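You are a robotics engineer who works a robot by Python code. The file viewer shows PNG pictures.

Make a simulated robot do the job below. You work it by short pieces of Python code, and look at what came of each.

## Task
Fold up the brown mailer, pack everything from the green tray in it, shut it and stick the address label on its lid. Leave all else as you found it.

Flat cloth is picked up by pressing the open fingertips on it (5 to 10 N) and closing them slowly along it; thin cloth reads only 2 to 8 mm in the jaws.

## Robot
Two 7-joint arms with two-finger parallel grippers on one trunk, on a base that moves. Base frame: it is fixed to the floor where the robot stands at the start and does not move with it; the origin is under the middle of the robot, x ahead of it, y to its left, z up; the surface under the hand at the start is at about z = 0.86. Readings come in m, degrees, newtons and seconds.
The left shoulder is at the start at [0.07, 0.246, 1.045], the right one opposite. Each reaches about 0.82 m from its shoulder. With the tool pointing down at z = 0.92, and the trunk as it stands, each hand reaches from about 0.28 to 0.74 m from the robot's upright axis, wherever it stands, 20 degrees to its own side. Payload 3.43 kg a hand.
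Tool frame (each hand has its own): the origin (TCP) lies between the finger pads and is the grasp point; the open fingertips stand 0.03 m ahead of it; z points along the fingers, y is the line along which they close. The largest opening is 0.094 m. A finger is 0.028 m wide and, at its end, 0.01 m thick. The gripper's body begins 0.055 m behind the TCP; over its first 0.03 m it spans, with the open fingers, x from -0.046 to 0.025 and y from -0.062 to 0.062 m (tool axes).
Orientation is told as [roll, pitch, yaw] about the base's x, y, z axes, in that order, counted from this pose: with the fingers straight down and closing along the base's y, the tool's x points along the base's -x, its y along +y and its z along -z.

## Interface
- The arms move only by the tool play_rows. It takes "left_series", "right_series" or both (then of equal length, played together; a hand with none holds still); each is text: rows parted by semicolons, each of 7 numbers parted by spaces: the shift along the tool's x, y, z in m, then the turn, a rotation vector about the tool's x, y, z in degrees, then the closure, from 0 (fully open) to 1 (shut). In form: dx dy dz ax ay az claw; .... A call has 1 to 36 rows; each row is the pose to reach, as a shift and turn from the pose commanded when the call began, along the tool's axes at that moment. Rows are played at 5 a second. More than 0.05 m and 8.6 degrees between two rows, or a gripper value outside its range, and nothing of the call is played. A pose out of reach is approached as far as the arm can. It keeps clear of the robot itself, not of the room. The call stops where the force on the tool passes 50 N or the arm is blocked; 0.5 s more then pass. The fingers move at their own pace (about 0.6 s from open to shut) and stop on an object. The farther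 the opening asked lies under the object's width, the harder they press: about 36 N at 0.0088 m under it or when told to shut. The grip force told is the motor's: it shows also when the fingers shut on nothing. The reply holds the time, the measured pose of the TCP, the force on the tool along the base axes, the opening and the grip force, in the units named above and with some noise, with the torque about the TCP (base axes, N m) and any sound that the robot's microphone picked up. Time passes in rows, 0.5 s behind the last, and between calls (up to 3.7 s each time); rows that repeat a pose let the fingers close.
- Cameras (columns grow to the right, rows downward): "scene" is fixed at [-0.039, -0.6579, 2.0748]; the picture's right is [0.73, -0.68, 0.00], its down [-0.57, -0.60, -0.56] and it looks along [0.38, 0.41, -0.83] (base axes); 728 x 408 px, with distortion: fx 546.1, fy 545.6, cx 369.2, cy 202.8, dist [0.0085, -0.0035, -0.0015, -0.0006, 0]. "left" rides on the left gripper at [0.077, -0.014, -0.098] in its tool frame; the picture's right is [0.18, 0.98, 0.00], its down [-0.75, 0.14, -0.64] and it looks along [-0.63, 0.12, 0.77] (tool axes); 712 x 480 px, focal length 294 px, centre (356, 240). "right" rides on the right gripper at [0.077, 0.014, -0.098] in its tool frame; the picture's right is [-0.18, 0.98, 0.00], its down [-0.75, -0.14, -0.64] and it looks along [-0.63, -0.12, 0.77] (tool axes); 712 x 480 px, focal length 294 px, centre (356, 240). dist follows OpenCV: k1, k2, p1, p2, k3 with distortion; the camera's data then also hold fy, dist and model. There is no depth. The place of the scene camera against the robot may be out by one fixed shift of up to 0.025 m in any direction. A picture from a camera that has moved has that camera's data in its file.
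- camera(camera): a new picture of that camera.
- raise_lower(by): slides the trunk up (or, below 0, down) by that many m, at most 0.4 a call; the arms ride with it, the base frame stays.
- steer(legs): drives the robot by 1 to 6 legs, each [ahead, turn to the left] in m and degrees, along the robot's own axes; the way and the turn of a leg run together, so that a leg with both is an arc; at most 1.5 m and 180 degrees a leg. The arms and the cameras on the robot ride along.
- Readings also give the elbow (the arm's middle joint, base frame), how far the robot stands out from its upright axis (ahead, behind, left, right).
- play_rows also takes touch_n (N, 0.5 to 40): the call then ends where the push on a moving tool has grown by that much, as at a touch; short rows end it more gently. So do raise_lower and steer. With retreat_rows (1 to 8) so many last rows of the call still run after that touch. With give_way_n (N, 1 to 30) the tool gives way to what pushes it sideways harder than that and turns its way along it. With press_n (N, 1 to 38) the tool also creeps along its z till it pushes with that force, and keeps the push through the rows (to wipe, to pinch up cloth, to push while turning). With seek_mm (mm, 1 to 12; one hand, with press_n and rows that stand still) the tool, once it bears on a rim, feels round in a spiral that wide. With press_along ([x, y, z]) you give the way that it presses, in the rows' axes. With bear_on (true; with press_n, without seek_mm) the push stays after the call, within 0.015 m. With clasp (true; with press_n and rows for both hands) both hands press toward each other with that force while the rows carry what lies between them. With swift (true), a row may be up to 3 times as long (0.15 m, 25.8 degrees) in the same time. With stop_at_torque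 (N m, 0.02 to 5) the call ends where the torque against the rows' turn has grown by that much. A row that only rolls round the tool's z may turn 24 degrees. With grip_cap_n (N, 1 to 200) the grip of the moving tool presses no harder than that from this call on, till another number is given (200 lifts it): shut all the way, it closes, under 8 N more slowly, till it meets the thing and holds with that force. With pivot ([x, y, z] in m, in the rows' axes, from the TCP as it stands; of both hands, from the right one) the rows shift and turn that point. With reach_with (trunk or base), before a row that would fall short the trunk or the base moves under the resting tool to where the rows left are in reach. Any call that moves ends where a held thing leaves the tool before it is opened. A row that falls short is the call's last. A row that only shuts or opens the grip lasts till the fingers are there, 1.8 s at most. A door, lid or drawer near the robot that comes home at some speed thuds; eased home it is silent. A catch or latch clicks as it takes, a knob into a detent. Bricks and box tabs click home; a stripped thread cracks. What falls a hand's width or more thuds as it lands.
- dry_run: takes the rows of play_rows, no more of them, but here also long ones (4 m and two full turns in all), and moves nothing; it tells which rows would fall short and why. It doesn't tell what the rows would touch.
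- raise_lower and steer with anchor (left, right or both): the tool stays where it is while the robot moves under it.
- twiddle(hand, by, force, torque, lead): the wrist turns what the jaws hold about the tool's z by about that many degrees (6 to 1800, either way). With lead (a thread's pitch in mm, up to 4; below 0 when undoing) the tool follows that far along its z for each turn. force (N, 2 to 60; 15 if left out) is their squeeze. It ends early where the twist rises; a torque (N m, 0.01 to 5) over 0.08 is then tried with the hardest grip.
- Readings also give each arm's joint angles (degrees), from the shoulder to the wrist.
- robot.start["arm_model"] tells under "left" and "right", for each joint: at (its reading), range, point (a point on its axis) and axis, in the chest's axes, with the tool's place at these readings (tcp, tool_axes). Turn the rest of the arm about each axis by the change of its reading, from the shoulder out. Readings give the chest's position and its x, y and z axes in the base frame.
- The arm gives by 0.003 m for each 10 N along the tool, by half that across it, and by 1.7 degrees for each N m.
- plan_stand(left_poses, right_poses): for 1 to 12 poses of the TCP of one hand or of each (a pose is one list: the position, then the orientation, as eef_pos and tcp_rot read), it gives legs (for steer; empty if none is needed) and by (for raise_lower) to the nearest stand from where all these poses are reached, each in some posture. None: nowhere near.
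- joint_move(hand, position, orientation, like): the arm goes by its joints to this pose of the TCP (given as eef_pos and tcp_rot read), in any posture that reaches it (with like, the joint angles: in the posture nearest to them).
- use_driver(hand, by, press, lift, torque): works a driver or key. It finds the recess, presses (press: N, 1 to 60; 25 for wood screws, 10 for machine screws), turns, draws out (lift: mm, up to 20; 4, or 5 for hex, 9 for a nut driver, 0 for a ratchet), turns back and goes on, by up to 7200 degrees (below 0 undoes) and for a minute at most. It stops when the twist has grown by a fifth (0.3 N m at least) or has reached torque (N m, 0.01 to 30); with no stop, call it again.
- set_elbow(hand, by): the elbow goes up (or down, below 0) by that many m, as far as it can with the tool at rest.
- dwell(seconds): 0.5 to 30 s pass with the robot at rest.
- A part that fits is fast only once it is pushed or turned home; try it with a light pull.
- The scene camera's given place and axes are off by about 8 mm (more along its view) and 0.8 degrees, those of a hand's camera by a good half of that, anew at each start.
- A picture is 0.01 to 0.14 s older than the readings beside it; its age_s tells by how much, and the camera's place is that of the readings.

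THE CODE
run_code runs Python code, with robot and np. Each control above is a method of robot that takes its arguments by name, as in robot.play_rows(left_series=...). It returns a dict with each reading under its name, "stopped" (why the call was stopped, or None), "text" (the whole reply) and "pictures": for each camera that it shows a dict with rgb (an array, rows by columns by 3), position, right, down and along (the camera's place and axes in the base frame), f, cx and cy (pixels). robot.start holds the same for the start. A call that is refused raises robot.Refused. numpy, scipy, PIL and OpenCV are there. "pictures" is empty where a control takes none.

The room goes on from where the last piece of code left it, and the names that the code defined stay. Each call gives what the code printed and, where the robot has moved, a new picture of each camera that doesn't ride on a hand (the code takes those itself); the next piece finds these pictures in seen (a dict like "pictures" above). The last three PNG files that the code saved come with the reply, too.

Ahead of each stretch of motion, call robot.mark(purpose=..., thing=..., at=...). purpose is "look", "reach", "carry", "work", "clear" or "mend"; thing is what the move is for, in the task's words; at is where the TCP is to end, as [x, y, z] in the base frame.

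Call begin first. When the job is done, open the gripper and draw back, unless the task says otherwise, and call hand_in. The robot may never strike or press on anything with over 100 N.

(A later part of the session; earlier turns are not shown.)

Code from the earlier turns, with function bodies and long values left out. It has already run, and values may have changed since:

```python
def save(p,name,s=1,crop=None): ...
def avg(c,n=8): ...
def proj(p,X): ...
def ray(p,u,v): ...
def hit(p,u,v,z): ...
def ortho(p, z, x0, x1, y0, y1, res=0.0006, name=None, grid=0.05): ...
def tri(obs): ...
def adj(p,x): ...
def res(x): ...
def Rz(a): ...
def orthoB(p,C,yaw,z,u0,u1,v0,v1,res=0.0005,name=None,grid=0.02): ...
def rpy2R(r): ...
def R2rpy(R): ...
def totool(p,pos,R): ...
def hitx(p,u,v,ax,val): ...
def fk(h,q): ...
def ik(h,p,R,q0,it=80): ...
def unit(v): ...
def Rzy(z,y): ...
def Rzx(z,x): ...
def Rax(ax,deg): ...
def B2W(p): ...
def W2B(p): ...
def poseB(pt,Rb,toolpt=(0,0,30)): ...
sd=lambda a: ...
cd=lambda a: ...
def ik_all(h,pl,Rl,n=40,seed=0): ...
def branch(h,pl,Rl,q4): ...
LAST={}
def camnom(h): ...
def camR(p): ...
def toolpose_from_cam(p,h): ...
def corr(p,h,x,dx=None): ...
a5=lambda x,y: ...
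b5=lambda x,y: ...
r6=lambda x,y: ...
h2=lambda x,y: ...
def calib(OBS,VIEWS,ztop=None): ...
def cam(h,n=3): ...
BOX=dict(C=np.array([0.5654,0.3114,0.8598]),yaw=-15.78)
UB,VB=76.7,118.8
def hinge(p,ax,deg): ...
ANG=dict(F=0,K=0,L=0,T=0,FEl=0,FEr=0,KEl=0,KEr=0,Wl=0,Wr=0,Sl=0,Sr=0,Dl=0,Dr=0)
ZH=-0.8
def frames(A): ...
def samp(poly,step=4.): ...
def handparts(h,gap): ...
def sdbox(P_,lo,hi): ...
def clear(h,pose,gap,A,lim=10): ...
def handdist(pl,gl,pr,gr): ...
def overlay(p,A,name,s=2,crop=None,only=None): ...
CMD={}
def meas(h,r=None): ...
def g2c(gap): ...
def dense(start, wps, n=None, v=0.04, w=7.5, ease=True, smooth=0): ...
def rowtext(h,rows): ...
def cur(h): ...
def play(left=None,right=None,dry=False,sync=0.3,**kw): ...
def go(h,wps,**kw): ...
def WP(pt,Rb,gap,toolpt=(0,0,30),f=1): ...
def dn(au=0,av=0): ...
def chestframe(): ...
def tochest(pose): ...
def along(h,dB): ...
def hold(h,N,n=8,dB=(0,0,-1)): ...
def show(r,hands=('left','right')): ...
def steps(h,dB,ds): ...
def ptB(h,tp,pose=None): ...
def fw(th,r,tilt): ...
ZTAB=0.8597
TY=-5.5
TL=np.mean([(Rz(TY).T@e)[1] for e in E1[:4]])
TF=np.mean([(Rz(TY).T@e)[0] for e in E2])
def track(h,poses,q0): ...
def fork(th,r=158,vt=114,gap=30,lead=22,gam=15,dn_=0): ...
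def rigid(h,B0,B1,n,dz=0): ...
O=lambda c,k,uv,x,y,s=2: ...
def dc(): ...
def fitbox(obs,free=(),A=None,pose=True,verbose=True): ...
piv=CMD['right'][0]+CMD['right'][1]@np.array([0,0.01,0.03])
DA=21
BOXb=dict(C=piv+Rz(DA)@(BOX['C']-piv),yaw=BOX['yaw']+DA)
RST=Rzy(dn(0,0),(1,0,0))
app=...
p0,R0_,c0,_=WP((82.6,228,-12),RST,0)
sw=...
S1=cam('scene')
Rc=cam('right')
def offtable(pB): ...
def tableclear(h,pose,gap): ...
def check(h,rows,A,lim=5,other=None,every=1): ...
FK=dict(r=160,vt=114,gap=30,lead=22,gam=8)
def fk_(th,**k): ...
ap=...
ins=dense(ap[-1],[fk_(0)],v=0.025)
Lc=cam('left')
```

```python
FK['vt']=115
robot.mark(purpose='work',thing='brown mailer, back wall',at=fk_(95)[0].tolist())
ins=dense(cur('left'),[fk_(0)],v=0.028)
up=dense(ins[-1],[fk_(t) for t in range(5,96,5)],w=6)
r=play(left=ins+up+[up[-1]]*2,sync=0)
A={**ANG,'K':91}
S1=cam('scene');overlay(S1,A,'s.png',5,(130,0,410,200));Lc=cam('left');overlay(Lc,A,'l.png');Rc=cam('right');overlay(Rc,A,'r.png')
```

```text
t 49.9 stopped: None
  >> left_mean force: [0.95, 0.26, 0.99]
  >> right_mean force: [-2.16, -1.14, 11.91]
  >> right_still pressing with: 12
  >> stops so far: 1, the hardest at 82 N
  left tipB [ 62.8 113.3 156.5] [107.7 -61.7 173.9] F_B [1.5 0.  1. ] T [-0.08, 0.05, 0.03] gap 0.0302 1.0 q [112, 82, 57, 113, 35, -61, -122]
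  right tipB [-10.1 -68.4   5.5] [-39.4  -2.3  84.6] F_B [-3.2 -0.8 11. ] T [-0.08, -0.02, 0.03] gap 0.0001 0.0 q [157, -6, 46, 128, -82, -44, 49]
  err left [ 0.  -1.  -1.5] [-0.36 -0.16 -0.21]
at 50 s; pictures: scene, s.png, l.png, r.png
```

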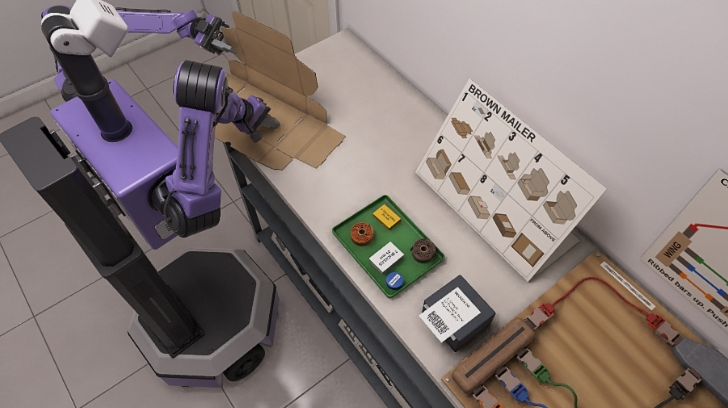

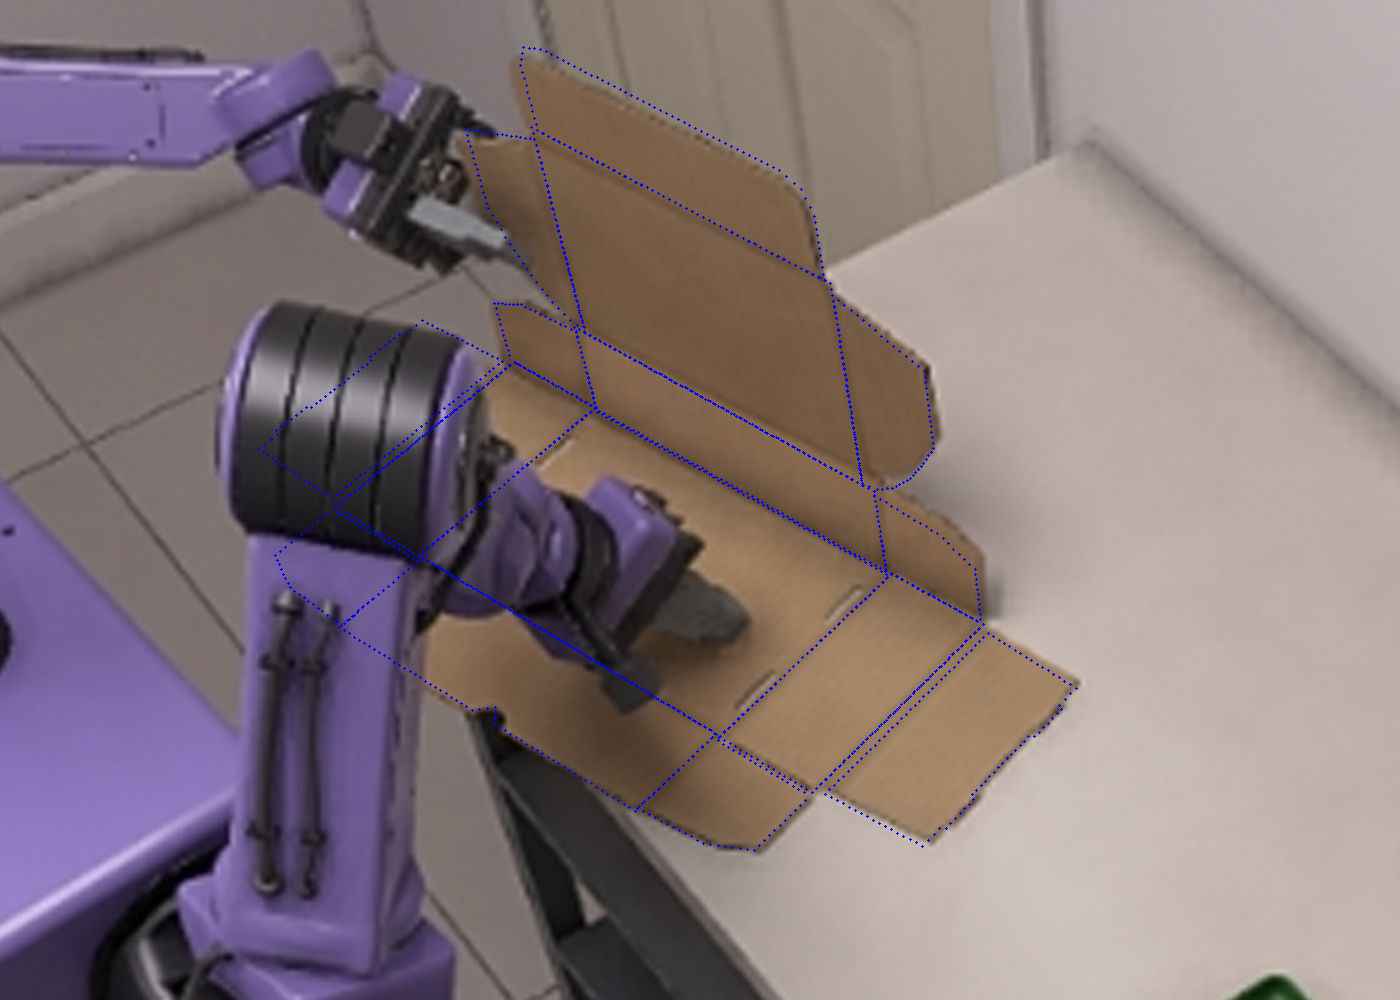

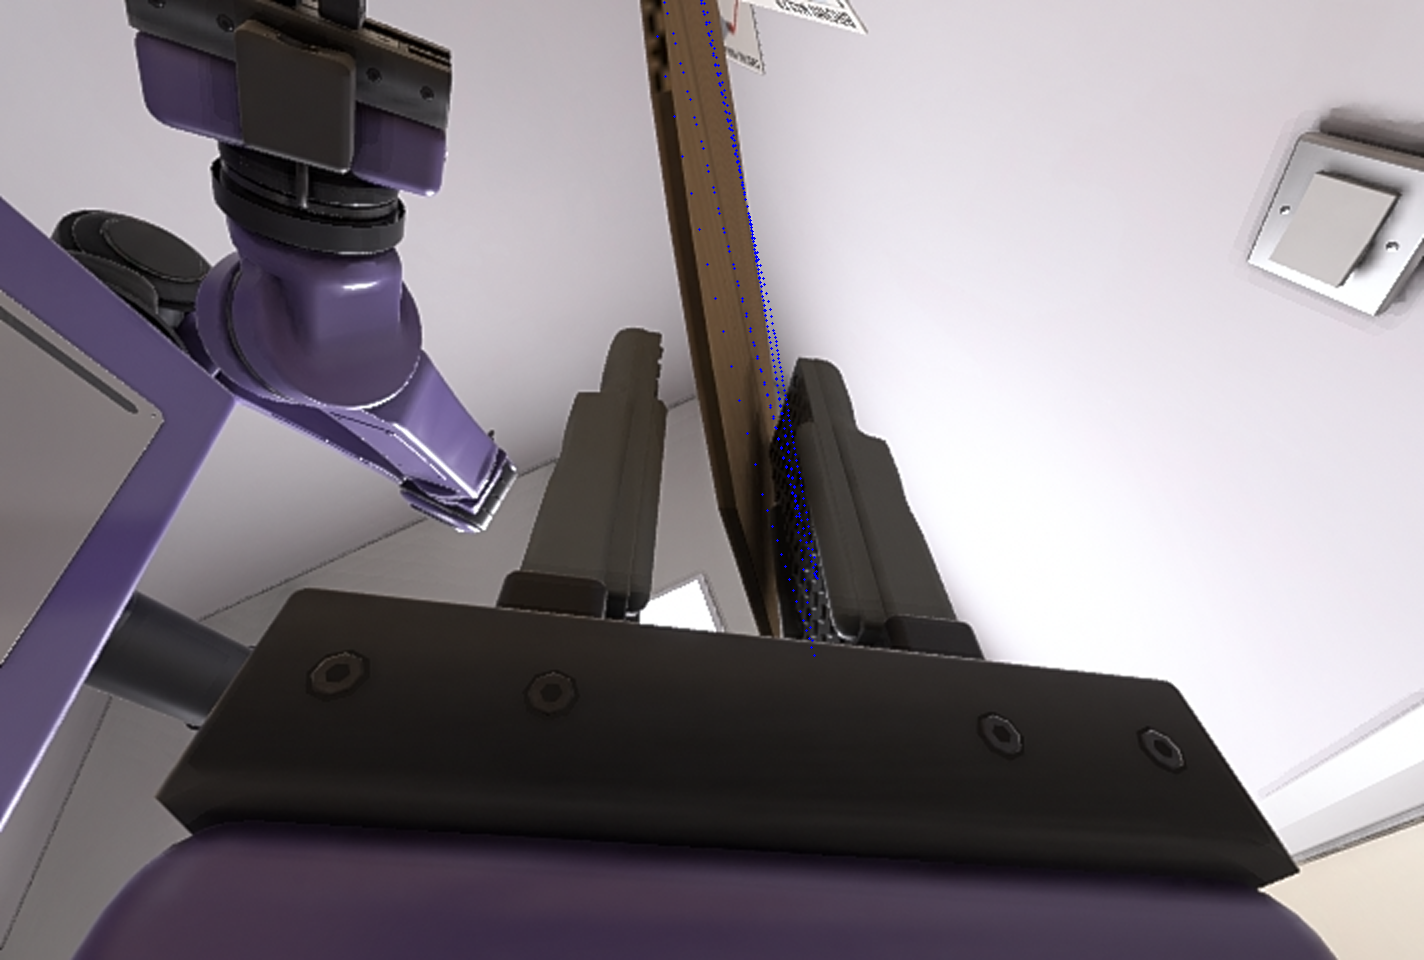

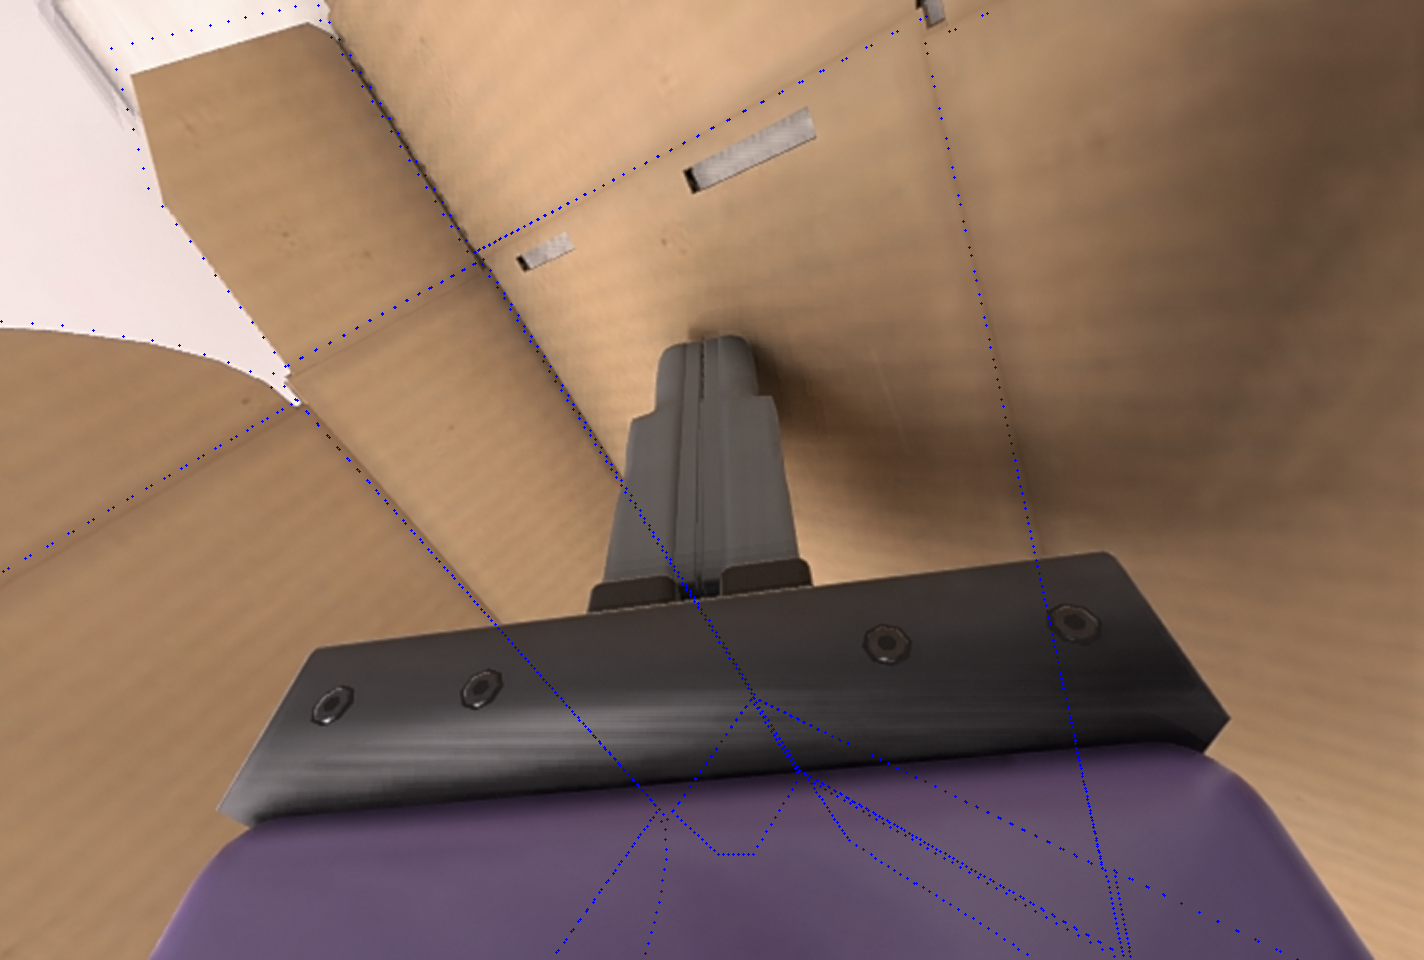

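```python
OS=lambda c,k,uv,x,y,off=(130,0),s=5:(c,k,uv,(off[0]+x/s,off[1]+y/s))
A=fitbox([O(Rc,'B',(57,-114.5),516,257),O(Rc,'B',(57,-109.5),523,272),O(Rc,'B',(25,-109.5),574,248),O(Rc,'B',(-25,-114.5),683,170),O(Rc,'B',(-25,-109.5),694,194),O(Rc,'B',(-57,-109.5),816,136),O(Rc,'B',(-57,-114.5),808,106),
 O(Rc,'KEr',(127,-188),131,74),O(Rc,'KEr',(140,-162),164,205),O(Rc,'K',(143,-116),285,379),O(Rc,'K',(147.5,-107.5),301,404),O(Rc,'KEr',(84,-188),308,23),
 OS(S1,'Wr',(267.6,-167.3),927,366),OS(S1,'L',(297,-105),823,280),OS(S1,'Wl',(267.6,167.3),455,137),OS(S1,'L',(297,105),527,140),OS(S1,'Ir',(70.6,-261.4),1079,684),OS(S1,'Ir',(-70.6,-261.4),932,842),O(Lc,'Wl',(267.6,167.3,-1.6),733,510)],free=('K','L','Wl'),A=A)
for t in (113,118,123): print(t,clear('right',CMD['right'],0,{**ANG,'K':t-9,'L':10},25)[3:])
```

```text
d [-1.1 -1.1  1.3] box {'C': array([0.502 , 0.3649, 0.8612]), 'yaw': 11.875024193674534} {'K': 84.1, 'L': 10.8, 'Wl': 3.8} res [1.1 0.2 0.5 0.4 0.3 1.2 0.7 0.2 1.  5.5 1.1 1.9 0.6 0.8 0.4 1.  0.4 0.2 0.5]
113 [(7.5, 'f-', 'table'), (20.4, 'F+', 'B'), (21.1, 'F+', 'table')]
118 [(7.5, 'f-', 'table'), (20.4, 'F+', 'B'), (21.1, 'F+', 'table')]
123 [(7.5, 'f-', 'table'), (14.0, 'body', 'L'), (20.4, 'F+', 'B'), (21.1, 'F+', 'table')]
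at 50 s; pictures: none, as the robot has not moved
```

```python
ov=dense(cur('left'),[fk_(t) for t in (100,105,110,115,121)],w=6)
bk=dense(ov[-1],[fk_(112,gap=40,lead=18),fk_(102,gap=60,lead=14),fk_(91,gap=80,lead=10)],w=5)
check('left',ov+bk,{**ANG,'K':100},-100)
robot.mark(purpose='work',thing='brown mailer, back wall',at=bk[-1][0].tolist())
r=play(left=ov+[ov[-1]]*2+bk,sync=0.3)
A={**ANG,'K':90}
S1=cam('scene');overlay(S1,A,'s.png',5,(180,0,380,180));Rc=cam('right');overlay(Rc,A,'r.png',2,(0,0,480,320))
```

```text
t 54.7 stopped: None
  >> right_still pressing with: 12
  >> stops so far: 1, the hardest at 82 N
  left tipB [ 72.9 115.4 157.1] [125.9 -76.2 156.3] F_B [ 0.7 -0.1  0.9] T [0.0, 0.01, 0.01] gap 0.0802 0.9 q [114, 82, 55, 113, 35, -60, -107]
  right tipB [-10.3 -67.3   5.5] [-39.4  -2.3  84.6] F_B [-3.3 -0.2 11.6] T [-0.08, -0.08, 0.01] gap 0.0001 0.1 q [157, -6, 46, 128, -82, -44, 49]
  err left [-0.9  0.7 -1.4] [ 0.01 -0.27 -0.27]
at 55 s; pictures: scene, s.png, r.png
```

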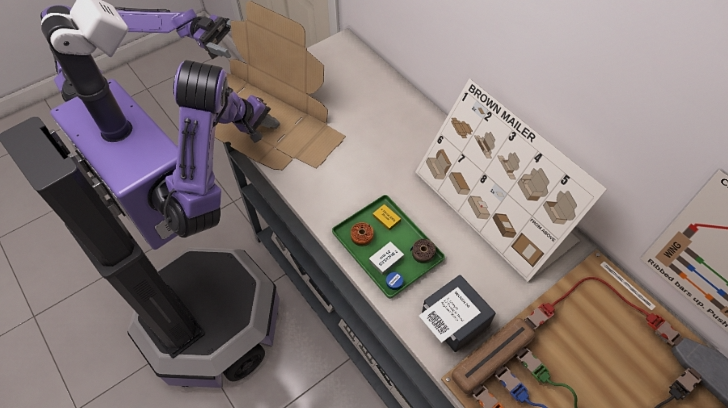

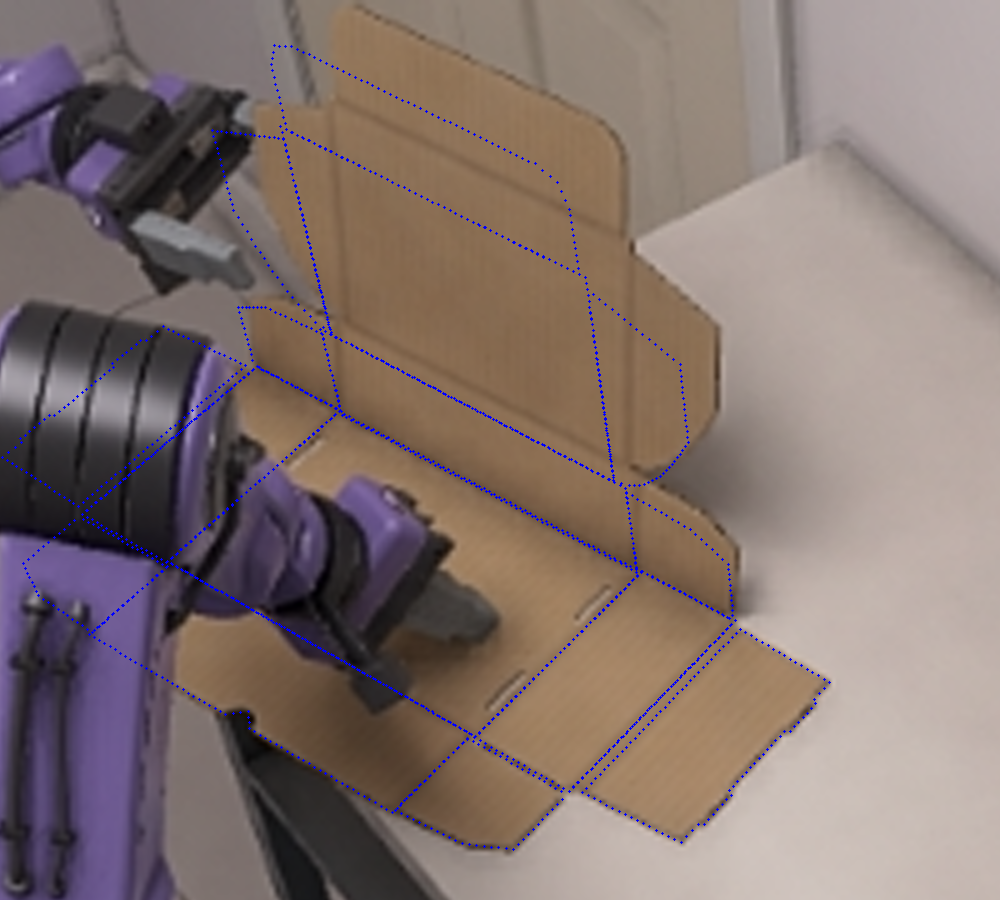

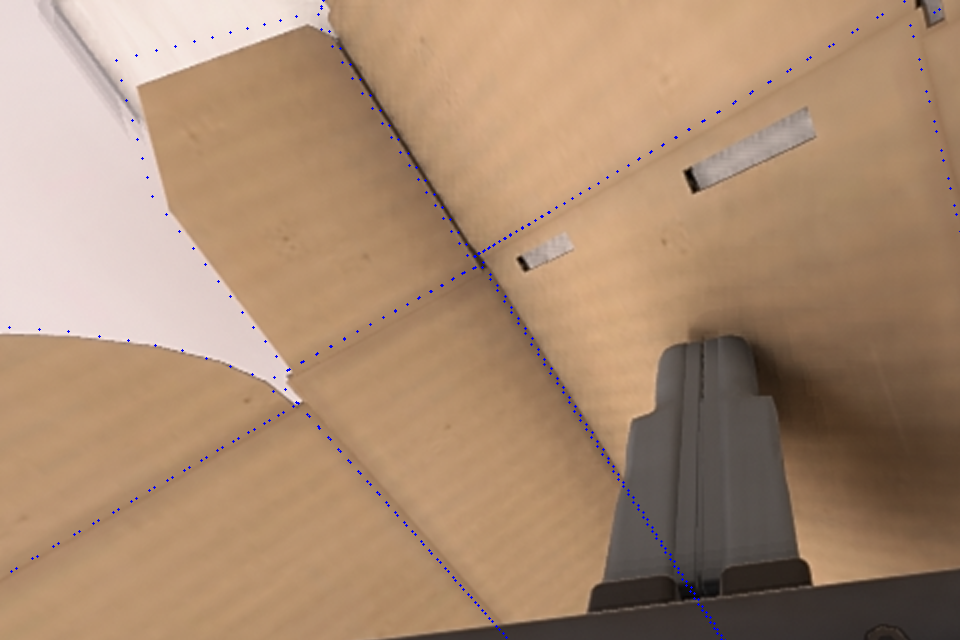

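```python
o=(180,0)
A=fitbox([O(Rc,'B',(57,-114.5),516,257),O(Rc,'B',(57,-109.5),523,272),O(Rc,'B',(25,-109.5),574,248),O(Rc,'B',(-25,-114.5),683,170),O(Rc,'B',(-25,-109.5),694,194),O(Rc,'B',(-57,-109.5),816,136),O(Rc,'B',(-57,-114.5),808,106),
 O(Rc,'KEr',(127,-188),137,87),O(Rc,'KEr',(140,-162),168,210),O(Rc,'K',(147.5,-107.5),301,404),O(Rc,'KEr',(84,-188),308,24),
 OS(S1,'Wr',(267.6,-167.3),718,326,o),OS(S1,'L',(297,-105),629,238,o),OS(S1,'Wl',(267.6,167.3),254,105,o),OS(S1,'L',(297,105),330,98,o),OS(S1,'Ir',(70.6,-261.4),829,684,o),OS(S1,'Ir',(-70.6,-261.4),682,842,o)],free=('K','L','Wl'),A=A,pose=False)
print(clear('left',CMD['left'],80,A))
Lc=cam('left');overlay(Lc,A,'l.png',2,(200,0,560,360),only=('Wl','L'))
```

```text
d [-0.   0.3  0. ] box {'C': array([0.502 , 0.3649, 0.8612]), 'yaw': 11.875024193674534} {'K': 78.1, 'L': 2.4, 'Wl': 0.8} res [0.9 0.4 0.5 0.4 0.2 1.  0.9 1.8 2.  0.4 1.4 1.2 0.4 0.4 0.6 0.4 0.2]
[(-0.2, 'F+', 'Wl'), (0.5, 'f+', 'Wl'), (9.9, 'f+', 'L')]
at 55 s; pictures: l.png
```

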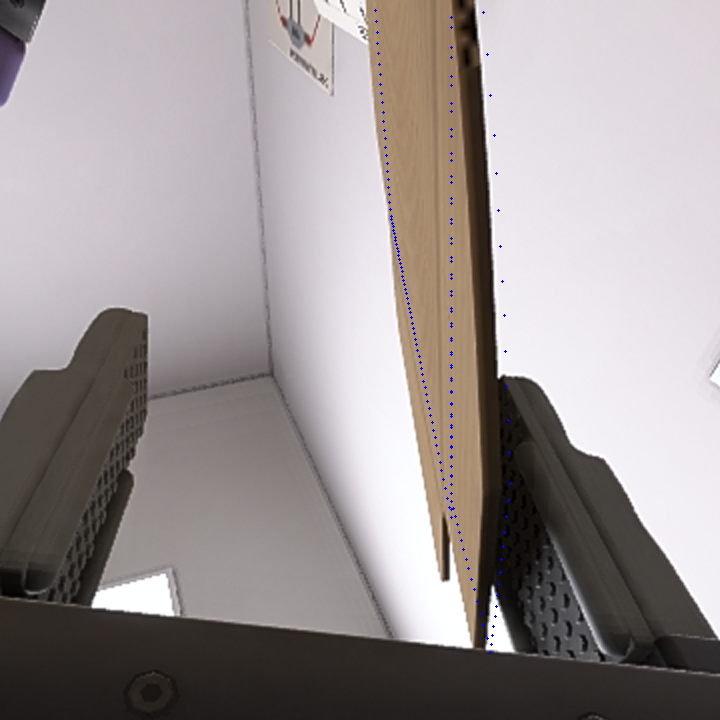

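```python
ANG.update(K=78,L=2)
def ydir(a): return Rz(a)@np.array([-1.,0,0])
for tip,d,ya in [((-52,-75,7),dn(38,0),-10),((-50,-90,8),dn(38,20),0),((-50,-90,8),dn(42,30),10),((-30,-170,10),dn(10,40),0),((-40,-165,8),dn(25,30),0)]:
    p=poseB(tip,Rzy(d,ydir(ya)))
    print(tip,[ (K_,[c for c in clear('right',p,0,{**ANG,'K':K_,'L':13},15) if c[1][0] not in 'f'][:2]) for K_ in (130,138)],track('right',[p],LAST['right_joint angles']))
for th,lead in [(130,15),(140,10),(148,5),(148,15),(152,10)]:
    p=fk_(th,lead=lead,gap=30)
    print(th,lead,[c for c in clear('left',p[:2],30,{**ANG,'K':th-12,'L':13},20) if c[2] not in('Wl','L')][:3],track('left',[p],LAST['left_joint angles']))
```

```text
(-52, -75, 7) [(130, [(-9.1, 'wrist', 'T'), (-7.6, 'body', 'L')]), (138, [(-24.4, 'wrist', 'T'), (-18.4, 'body2', 'T')])] [([160, 4, 44, 140, -98, -37, 55], np.float64(0.0))]
(-50, -90, 8) [(130, [(-9.5, 'body', 'L'), (-9.0, 'body2', 'T')]), (138, [(-17.6, 'body2', 'T'), (-16.4, 'body', 'L')])] [([155, 24, 33, 143, -127, -27, 52], np.float64(12.1))]
(-50, -90, 8) [(130, [(-3.1, 'body', 'L'), (-2.7, 'body', 'Wr')]), (138, [(-16.4, 'body', 'Wr'), (-16.1, 'body', 'L')])] [([150, 34, 30, 143, -146, -26, 53], np.float64(29.3))]
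(-30, -170, 10) [(130, []), (138, [])] [([127, 60, 47, 116, -26, -56, -56], np.float64(0.1))]
(-40, -165, 8) [(130, [(3.0, 'body', 'Wr')]), (138, [(-1.8, 'body', 'Wr')])] [([148, 55, 28, 132, -54, -33, -40], np.float64(0.0))]
130 15 [(12.7, 'cam', 'Il'), (13.4, 'cam', 'table')] [([111, 96, 54, 129, 22, -58, -149], np.float64(0.0))]
140 10 [(1.9, 'cam', 'Il'), (2.6, 'cam', 'table'), (17.2, 'cam', 'Ml')] [([109, 98, 52, 131, 19, -59, -155], np.float64(0.2))]
148 5 [(-9.0, 'cam', 'table'), (-6.5, 'cam', 'Il'), (9.3, 'wrist', 'table')] [([108, 99, 50, 132, 17, -59, -160], np.float64(0.0))]
148 15 [(5.5, 'cam', 'Il'), (6.0, 'cam', 'table'), (9.7, 'body', 'Il')] [([109, 99, 49, 132, 16, -59, -170], np.float64(0.0))]
152 10 [(-3.9, 'cam', 'table'), (-3.2, 'cam', 'Il'), (0.9, 'body', 'Il')] [([108, 99, 48, 132, 16, -59, -170], np.float64(0.0))]
at 55 s; pictures: none, as the robot has not moved
```

```python
RS2=Rzy(dn(8,40),(-1,0,0))
rr=dense(cur('right'),[WP((-14,-80,26),Rzy(dn(32,-5),ydir(-12)),0),WP((-25,-150,28),Rzy(dn(12,35),(-1,0,0)),0),WP((-28,-162,15),RS2,0)])
check('right',rr,ANG,6);print(clear('right',rr[-1][:2],0,{**ANG,'K':134,'L':13},15))
print(track('right',rr[::2],LAST['right_joint angles']));play(right=rr,dry=True)
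def fk2(th): 
    s=np.clip((th-91)/50,0,1);return fk_(th,gap=np.interp(th,[91,115,150],[80,30,30]),lead=10,gam=8-18*s)
for th in (110,125,135,141,146):
    p=fk2(th);print(th,[c for c in clear('left',p[:2],30,{**ANG,'K':th-11,'L':12},20) if c[2] not in('Wl','L')][:3],track('left',[p],LAST['left_joint angles']))
play(left=[fk2(t)[:3] for t in range(95,147,5)],dry=True)
```

```text
0 [-10. -70.  10.] [(4.5, 'f+', 'B')] (5.1, 'f+') 
[(6.0, 'f+', 'Sr'), (6.8, 'f+', 'table'), (7.0, 'f-', 'Sr'), (7.6, 'f-', 'table'), (12.1, 'body', 'Wr')]
[([157, -3, 45, 128, -80, -43, 45], np.float64(0.0)), ([155, 13, 42, 129, -71, -39, 18], np.float64(0.0)), ([147, 33, 40, 129, -62, -38, -9], np.float64(0.0)), ([136, 50, 45, 124, -45, -47, -34], np.float64(0.0)), ([126, 58, 50, 116, -28, -57, -52], np.float64(0.0))]
dry 10 rows: every row is in reach
110 [] [([118, 92, 56, 124, 16, -52, -114], np.float64(0.0))]
125 [] [([116, 102, 58, 135, 0, -47, -120], np.float64(0.0))]
135 [] [([113, 108, 58, 141, -9, -43, -128], np.float64(0.0))]
141 [] [([111, 112, 57, 143, -14, -40, -134], np.float64(13.2))]
146 [] [([110, 114, 55, 143, -14, -39, -143], np.float64(24.6))]
dry 11 rows: left hand would fall short: row 11 (row 11: joint 4 at its end (1 is at the shoulder); short by 0.014 m and 5.0 degrees; the last pose is in reach with the trunk moved by 0.05 m; with reach_with the robot looks for a place from which the rows are in reach)
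at 55 s; pictures: scene
```

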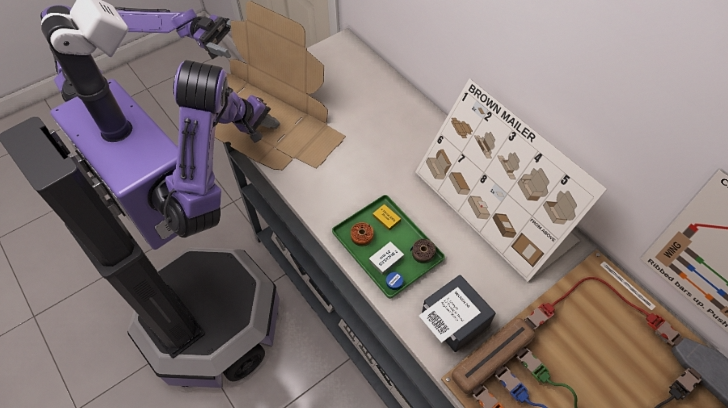

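```python
def fk2(th): 
    s=np.clip((th-91)/50,0,1);return fk_(th,gap=np.interp(th,[91,115,150],[80,30,30]),lead=10+3*s,gam=8-8*s)
p=fk2(141);print([c for c in clear('left',p[:2],30,{**ANG,'K':130,'L':12},20) if c[2] not in('Wl','L')][:3],track('left',[p],LAST['left_joint angles']))
robot.mark(purpose='reach',thing='brown mailer, right side panel',at=rr[-1][0].tolist())
play(right=rr)
hold('right',9,7)
ov=dense(cur('left'),[fk2(t) for t in range(96,142,5)],w=6)
bk=dense(ov[-1],[fk_(t,gap=np.interp(t,[88,120,141],[94,40,30]),lead=np.interp(t,[88,141],[6,13]),gam=np.interp(t,[88,141],[8,0])) for t in list(range(136,90,-5))+[88]],w=6)
play(left=ov+bk,dry=True)
```

```text
[(19.2, 'cam', 'Il'), (20.0, 'cam', 'table')] [([111, 105, 53, 137, 5, -49, -152], np.float64(0.0))]
t 57.3 stopped: None
  >> stops so far: 1, the hardest at 82 N
  left tipB [ 74.6 115.4 156.4] [125.9 -76.2 156.3] F_B [ 0.2 -0.2 -0.4] T [0.03, 0.04, -0.02] gap 0.0802 0.1 q [114, 82, 55, 113, 35, -60, -107]
  right tipB [ -29.5 -161.9   10.7] [ -5.4 -40.2 101.6] F_B [0.4 0.4 2.1] T [0.0, -0.01, -0.02] gap 0.0001 0.0 q [123, 59, 52, 115, -26, -59, -54]
  err right [-0.9  0.2 -4.9] [0.1  0.63 0.11]
t 58.9 stopped: None
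  >> left_mean force: [0.03, 0.01, -0.05]
  >> right_mean force: [0.7, 1.14, 7.72]
  >> right_still pressing with: 9
  >> stops so far: 1, the hardest at 82 N
  left tipB [ 74.3 115.7 156.4] [125.9 -76.2 156.3] F_B [-0.2  0.6 -0.8] T [-0.01, 0.0, -0.01] gap 0.0802 0.3 q [114, 82, 55, 113, 35, -60, -107]
  right tipB [ -29.5 -162.2   10.4] [ -5.6 -40.3 101.6] F_B [ 0.1 -0.   8.5] T [0.06, 0.0, -0.05] gap 0.0001 0.0 q [123, 59, 52, 115, -26, -58, -54]
dry 24 rows: every row is in reach
at 59 s; pictures: scene
```

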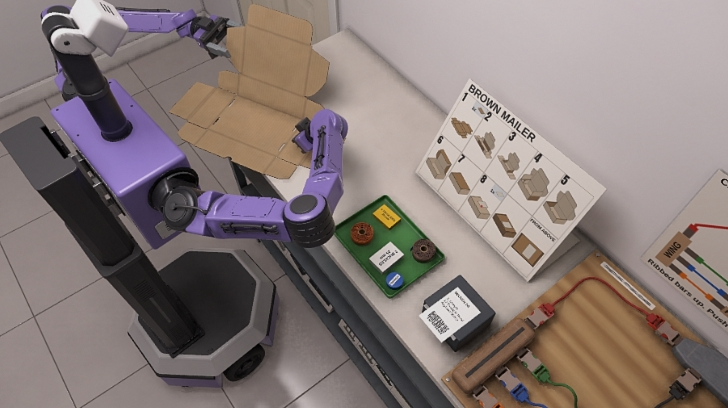

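```python
def hold(h,N,n=8,dB=(0,0,-1)):
    r=play(**{h:[cur(h)]*n},press_n=N,press_along=along(h,dB),bear_on=True)
    CMD[h]=(CMD[h][0]+Rz(BOX['yaw'])@unit(dB)*0.00036*N,CMD[h][1]);return r
CMD['right']=(CMD['right'][0]-np.array([0,0,0.003]),CMD['right'][1])
S1=cam('scene');overlay(S1,ANG,'s.png',6,(160,0,350,190));Rc=cam('right');overlay(Rc,ANG,'r.png',2,(0,0,712,330))
```

```text
at 59 s; pictures: s.png, r.png
```

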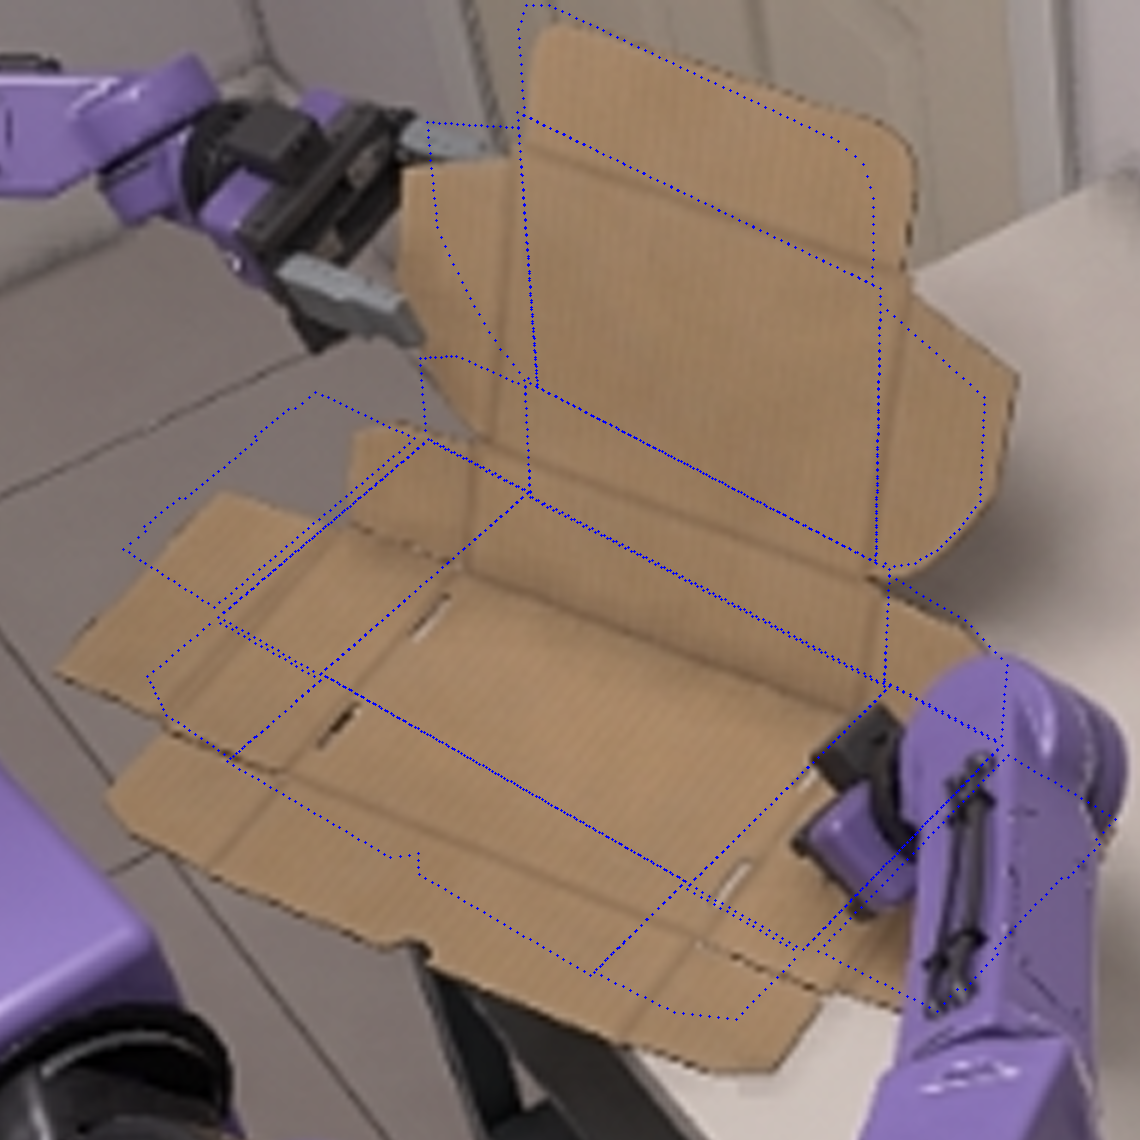

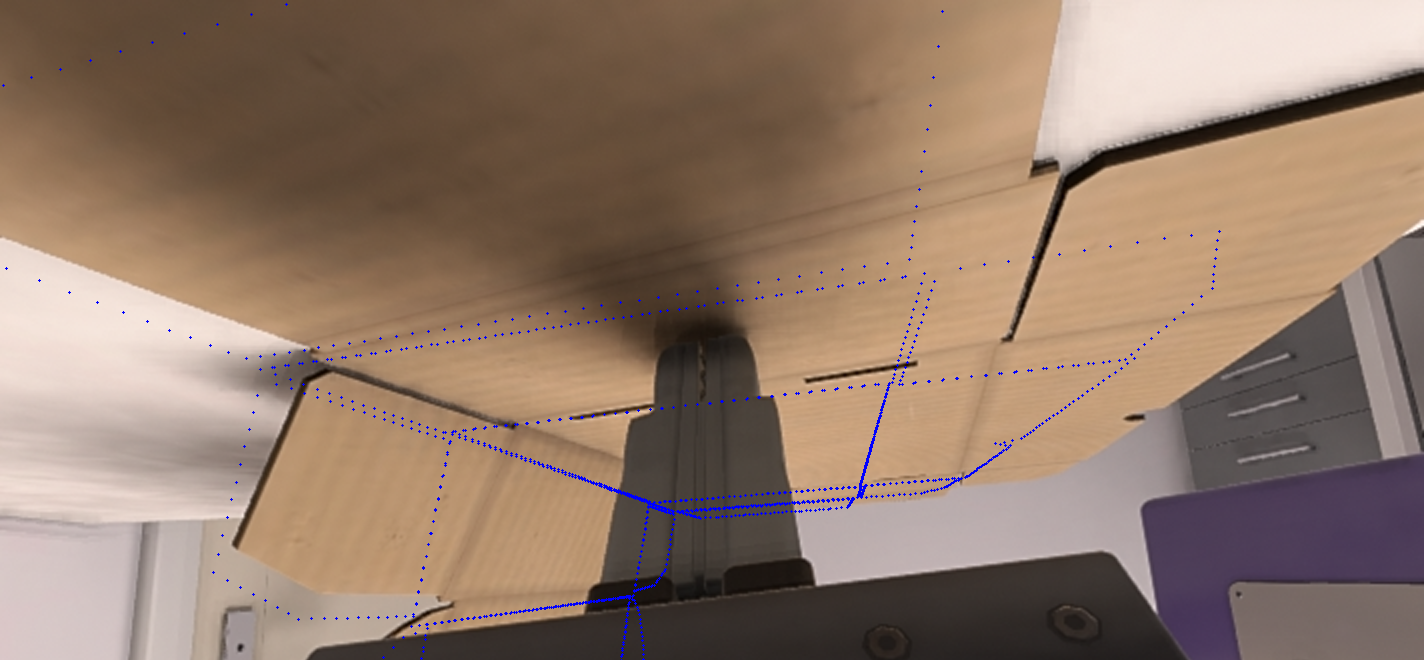

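```python
o=(160,0);S6=lambda k,uv,x,y:OS(S1,k,uv,x,y,o,6)
A=fitbox([O(Rc,'Sr',(-74.3,-189),1031,176),O(Rc,'B',(-79,-116),1006,339),O(Rc,'B',(79,-116),515,428),O(Rc,'Sr',(74.3,-189),311,350),O(Rc,'B',(-25,-109.5),806,381),O(Rc,'B',(-57,-109.5),916,364),O(Rc,'KEr',(127,-188),238,546),O(Rc,'K',(147.5,-107.5),453,603),
 S6('Il',(70.6,261.4),221,490),S6('Il',(-70.6,261.4),55,670),S6('FEl',(-127,188),107,797),S6('FEr',(-127,-188),774,1068),S6('B',(41,112),431,618),S6('B',(-41,112),338,726),S6('B',(-41,-112),734,881),
 S6('Wr',(267.6,-167.3),1017,376),S6('L',(297,-105),903,268),S6('Wl',(267.6,167.3),401,170),S6('KEl',(127,188),355,433),S6('K',(147.5,-107.5),866,577)],free=('K','L'),A=ANG)
print(dc(),ptB('right',(0,0,30)),ptB('left',(0,0,30)),[offtable(p) for p in [(-77,119,0),(-77,0,0),(-77,-119,0),(77,119,0),(-145,50,0)]],clear('left',CMD['left'],80,A))
```

```text
d [-38.1 -24.    8.4] box {'C': array([0.4639, 0.3409, 0.8612]), 'yaw': 20.302746343751146} {'K': 60.9, 'L': 3.2} res [0.9 1.2 3.7 3.  0.3 1.  2.7 0.4 0.5 0.7 0.9 0.4 0.1 0.3 0.8 0.5 1.1 0.7 0.5 0.5]
(np.float64(73.9), np.float64(181.4), 25.8) [  -8.9935 -146.3992    7.0236] [133.7434 112.4742 158.6348] [np.float64(47.3), np.float64(-4.5), np.float64(-56.3), np.float64(-40.8), np.float64(78.5)] [(1.7, 'f+', 'Wl'), (2.9, 'f+', 'L'), (5.2, 'F+', 'Wl')]
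at 59 s; pictures: none, as the robot has not moved
```

```python
ANG.update(K=61,L=3)
for K_ in (130,135,140,145): print(K_,[c for c in clear('right',CMD['right'],0,{**ANG,'K':K_,'L':13},15) if c[1][0]!='f'][:4])
for th,lead,gam,r_ in [(152,13,0,160),(152,13,8,170),(152,20,8,170),(152,20,4,170),(152,0,0,170),(152,13,4,175)]:
    p=fk_(th,gap=30,lead=lead,gam=gam,r=r_);print(th,lead,gam,r_,[c for c in clear('left',p[:2],30,{**ANG,'K':th-12,'L':13},20) if c[2] not in('Wl','L','table')][:3],track('left',[p],[111,105,53,137,5,-49,-152]),np.round(tochest(p[:2])[0]-0.19*tochest(p[:2])[1][:,2],3))
print(LAST['left_elbow'],LAST['chest position'])
```

```text
130 [(-3.5, 'body', 'Wr'), (9.4, 'body2', 'Wr')]
135 [(-7.0, 'body', 'Wr'), (11.9, 'body2', 'Wr')]
140 [(-7.3, 'body', 'Wr'), (9.2, 'F+', 'Wr'), (12.6, 'F-', 'Wr')]
145 [(1.6, 'body', 'Wr'), (4.3, 'F+', 'Wr'), (8.7, 'F-', 'Wr')]
152 13 0 160 [(8.9, 'body', 'Il'), (10.5, 'body', 'Ml'), (10.5, 'cam', 'Il')] [([102, 126, 44, 143, -15, -40, -167], np.float64(130.2))] [ 0.217  0.313 -0.11 ]
152 13 8 170 [(5.1, 'cam', 'Il'), (5.9, 'body', 'Il'), (8.0, 'body', 'Ml')] [([108, 119, 40, 143, -7, -45, -171], np.float64(83.2))] [ 0.234  0.317 -0.12 ]
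152 20 8 170 [(7.5, 'body', 'Il'), (9.4, 'body', 'Ml'), (10.8, 'body', 'Sl')] [([114, 123, 35, 143, -13, -47, -171], np.float64(82.7))] [ 0.234  0.317 -0.12 ]
152 20 4 170 [(11.1, 'body', 'Il'), (12.4, 'body', 'Ml'), (15.1, 'body', 'Sl')] [([107, 126, 40, 143, -16, -44, -171], np.float64(116.0))] [ 0.221  0.314 -0.112]
152 0 0 170 [(-2.9, 'cam', 'Il'), (14.9, 'body', 'Il'), (15.9, 'body', 'Ml')] [([96, 128, 49, 143, -12, -41, -157], np.float64(154.0))] [ 0.208  0.309 -0.105]
152 13 4 175 [(12.0, 'body', 'Il'), (12.5, 'cam', 'Il'), (13.3, 'body', 'Ml')] [([103, 126, 44, 143, -12, -44, -167], np.float64(127.4))] [ 0.217  0.312 -0.11 ]
[0.2122, 0.849, 1.0556] [0.064, 0.3247, 1.0453]
at 59 s; pictures: none, as the robot has not moved
```

```python
def handparts(h,gap):
    g=gap/2;cy=-14 if h=='left' else 14
    return {'f+':((-14,g,0),(14,g+10,30)),'f-':((-14,-g-10,0),(14,-g,30)),'F+':((-15,g-2,-55),(15,g+15,0)),'F-':((-15,-g-15,-55),(15,-g+2,0)),
     'body':((-26,-62,-88),(25,62,-55)),'motor':((-46,-26,-120),(0,26,-55)),'body2':((-30,-56,-120),(32,56,-88)),'wrist':((-42,-42,-240),(42,42,-120)),'cam':((58,cy-23,-112),(94,cy+23,-84)),'cam2':((62,cy-23,-135),(107,cy+23,-98))}
def rollabout(h,tp,axW,deg,n):
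    p,R,c=cur(h);P_=p+R@(np.array(tp,float)/1000)
    return [(P_+Rax(axW,a)@(p-P_),Rax(axW,a)@R,c) for a in np.linspace(0,deg,n+1)[1:]]
ro=rollabout('right',(14,0,30),CMD['right'][1][:,1],-11,4)
pm=meas('right');dz=pm[0]-CMD['right'][0];print(dz,R2rpy(ro[-1][1]))
for K_ in (130,135,140,145): print(K_,[c for c in clear('right',(ro[-1][0]+dz,ro[-1][1]),0,{**ANG,'K':K_,'L':6},18) if c[1][0]!='f'][:4])
def sf(th,r,al,gam,lead,gap,vt=110,off=0):
    Rk=Rax((0,-1,0),th);z=Rk@np.array([sd(gam)*cd(al),-cd(gam)*cd(al),sd(al)]);Rb=Rax(z,lead)@Rzx(z,Rk@np.array([-1,0,0]))
    return WP(np.array([UB,vt,ZH])+Rk@np.array([r,0,-0.8-off]),Rb,gap,(0,gap/2,30))
SF=[(66,165,5,5,28,60),(75,145,14,3,18,45),(85,125,24,0,8,42),(100,108,33,0,0,42),(115,100,36,0,-3,42),(130,100,38,3,-6,42),(142,100,38,5,-8,42)]
ov=dense(cur('left'),[sf(*s) for s in SF],w=6.5)
for s,t in zip(SF,track('left',[sf(*s) for s in SF],LAST['left_joint angles'])): print(s[0],t,[c for c in clear('left',sf(*s)[:2],s[-1],{**ANG,'K':s[0]-2,'L':5},12)][:5])
play(left=ov,dry=True)
```

```text
[0.    0.    0.003] [ -6.7941 -51.2674 103.2054]
130 [(6.8, 'cam2', 'table'), (8.2, 'cam', 'table'), (17.1, 'motor', 'Wr')]
135 [(6.8, 'cam2', 'table'), (8.2, 'cam', 'table'), (13.3, 'motor', 'Wr')]
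140 [(6.8, 'cam2', 'table'), (8.2, 'cam', 'table'), (11.9, 'motor', 'Wr')]
145 [(6.8, 'cam2', 'table'), (8.2, 'cam', 'table'), (16.9, 'F+', 'Wr'), (17.3, 'F-', 'Wr')]
66 ([115, 89, 54, 122, 29, -47, -105], np.float64(0.1)) [(-1.1, 'f+', 'Wl'), (-0.4, 'F+', 'Wl'), (3.3, 'f+', 'L')]
75 ([114, 85, 53, 118, 30, -61, -98], np.float64(0.1)) [(-0.2, 'f+', 'Wl'), (3.3, 'f+', 'L'), (4.7, 'F+', 'Wl')]
85 ([114, 81, 53, 114, 28, -72, -90], np.float64(0.1)) [(0.6, 'f+', 'Wl'), (2.8, 'f+', 'L'), (9.2, 'cam2', 'table'), (10.5, 'F+', 'Wl')]
100 ([115, 79, 53, 114, 21, -78, -89], np.float64(0.0)) [(0.6, 'f+', 'Wl'), (1.9, 'f+', 'L'), (5.6, 'cam2', 'table'), (10.5, 'F-', 'Wl')]
115 ([118, 82, 52, 120, 8, -74, -91], np.float64(0.1)) [(-0.4, 'f+', 'Wl'), (1.6, 'f+', 'L'), (7.8, 'cam2', 'table'), (9.6, 'F-', 'Wl')]
130 ([120, 85, 52, 126, -3, -70, -94], np.float64(0.0)) [(-1.0, 'f+', 'Wl'), (0.9, 'f+', 'L'), (7.3, 'F-', 'Wl'), (11.2, 'cam2', 'table')]
142 ([121, 89, 52, 132, -15, -65, -96], np.float64(0.0)) [(-1.4, 'f+', 'Wl'), (0.5, 'f+', 'L'), (6.5, 'F-', 'Wl'), (11.0, 'f-', 'Wl'), (11.4, 'cam2', 'table')]
dry 14 rows: every row is in reach
at 59 s; pictures: scene
```

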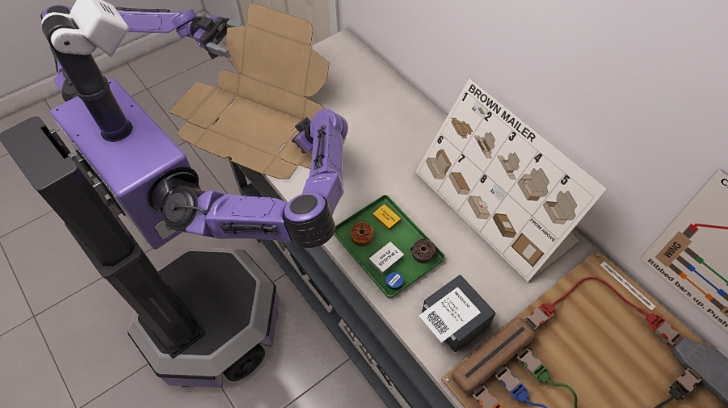

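```python
CMD['right']=pm
ro=rollabout('right',(14,0,30),CMD['right'][1][:,1],-8,4)
robot.mark(purpose='work',thing='brown mailer, right side panel',at=ro[-1][0].tolist())
play(right=ro+ro[-1:],press_n=10,press_along=along('right',(0,0,-1)),bear_on=True)
CMD['right']=(CMD['right'][0]-np.array([0,0,0.0035]),CMD['right'][1])
SF=[(66,165,5,5,28,60,108),(75,145,14,3,18,48,105),(85,125,24,0,8,48,103),(100,108,33,0,0,48,103),(115,102,36,0,-3,48,103),(130,102,38,3,-6,48,103),(142,102,38,5,-8,48,103)]
SB=[(130,102,38,3,-6,50,103),(115,102,36,0,-3,58,103),(100,104,33,0,0,70,103),(80,108,28,-4,4,84,103)]
ov=dense(cur('left'),[sf(*s) for s in SF],w=6.5);bk=dense(ov[-1],[sf(*s) for s in SB],w=6.5)
for s in SF[-2:]+SB[-2:]: print(s[0],[c for c in clear('left',sf(*s)[:2],s[5],{**ANG,'K':max(88,s[0]-2),'L':5},10) if c[2]!='table'][:5],tableclear('left',sf(*s),s[5]))
robot.mark(purpose='work',thing='brown mailer, back wall',at=ov[-1][0].tolist())
play(left=ov+ov[-1:]*2)
A={**ANG,'K':140,'L':5}
S1=cam('scene');overlay(S1,A,'s.png',6,(160,20,350,190))
```

```text
t 60.3 stopped: None
  >> right_still pressing with: 10
  >> stops so far: 1, the hardest at 82 N
  left tipB [134.4 112.7 156.6] [125.9 -76.2 156.3] F_B [ 0.1 -1.4 -0.5] T [0.03, 0.03, 0.02] gap 0.0802 0.4 q [114, 82, 55, 113, 35, -60, -107]
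  right tipB [  -8.2 -149.5   13. ] [ -6.4 -48.2 102.7] F_B [0.  0.9 9.4] T [0.13, 0.09, 0.02] gap 0.0001 0.0 q [118, 63, 54, 113, -19, -58, -63]
130 [(-0.8, 'f+', 'L'), (0.9, 'f+', 'Wl'), (8.0, 'F-', 'Wl')] (43.4, 'f-')
142 [(-1.2, 'f+', 'L'), (0.5, 'f+', 'Wl'), (7.1, 'F-', 'Wl')] (26.3, 'f-')
100 [(0.4, 'f+', 'L'), (2.0, 'f+', 'Wl')] (62.9, 'cam')
80 [(8.4, 'cam2', 'Il')] (68.3, 'cam')
t 63.7 stopped: None
  >> left_mean force: [4.66, 0.02, 6.58]
  >> right_mean force: [-0.52, 0.54, 10.16]
  >> right_still pressing with: 10
  >> stops so far: 1, the hardest at 82 N
  left tipB [-17.3 116.8  52.1] [  50.7  -46.3 -157.6] F_B [ 3.4 -1.   6.1] T [-0.19, -0.18, 0.12] gap 0.0493 2.7 q [121, 88, 51, 133, -15, -63, -97]
  right tipB [  -8.2 -149.4   13.1] [ -6.3 -48.3 102.7] F_B [-0.3  0.9 11.1] T [0.16, 0.07, 0.04] gap 0.0001 0.4 q [117, 63, 54, 113, -19, -59, -63]
  err left [ 0.6 -0.   1.6] [-0.44 -0.58  0.05]
at 64 s; pictures: scene, s.png
```

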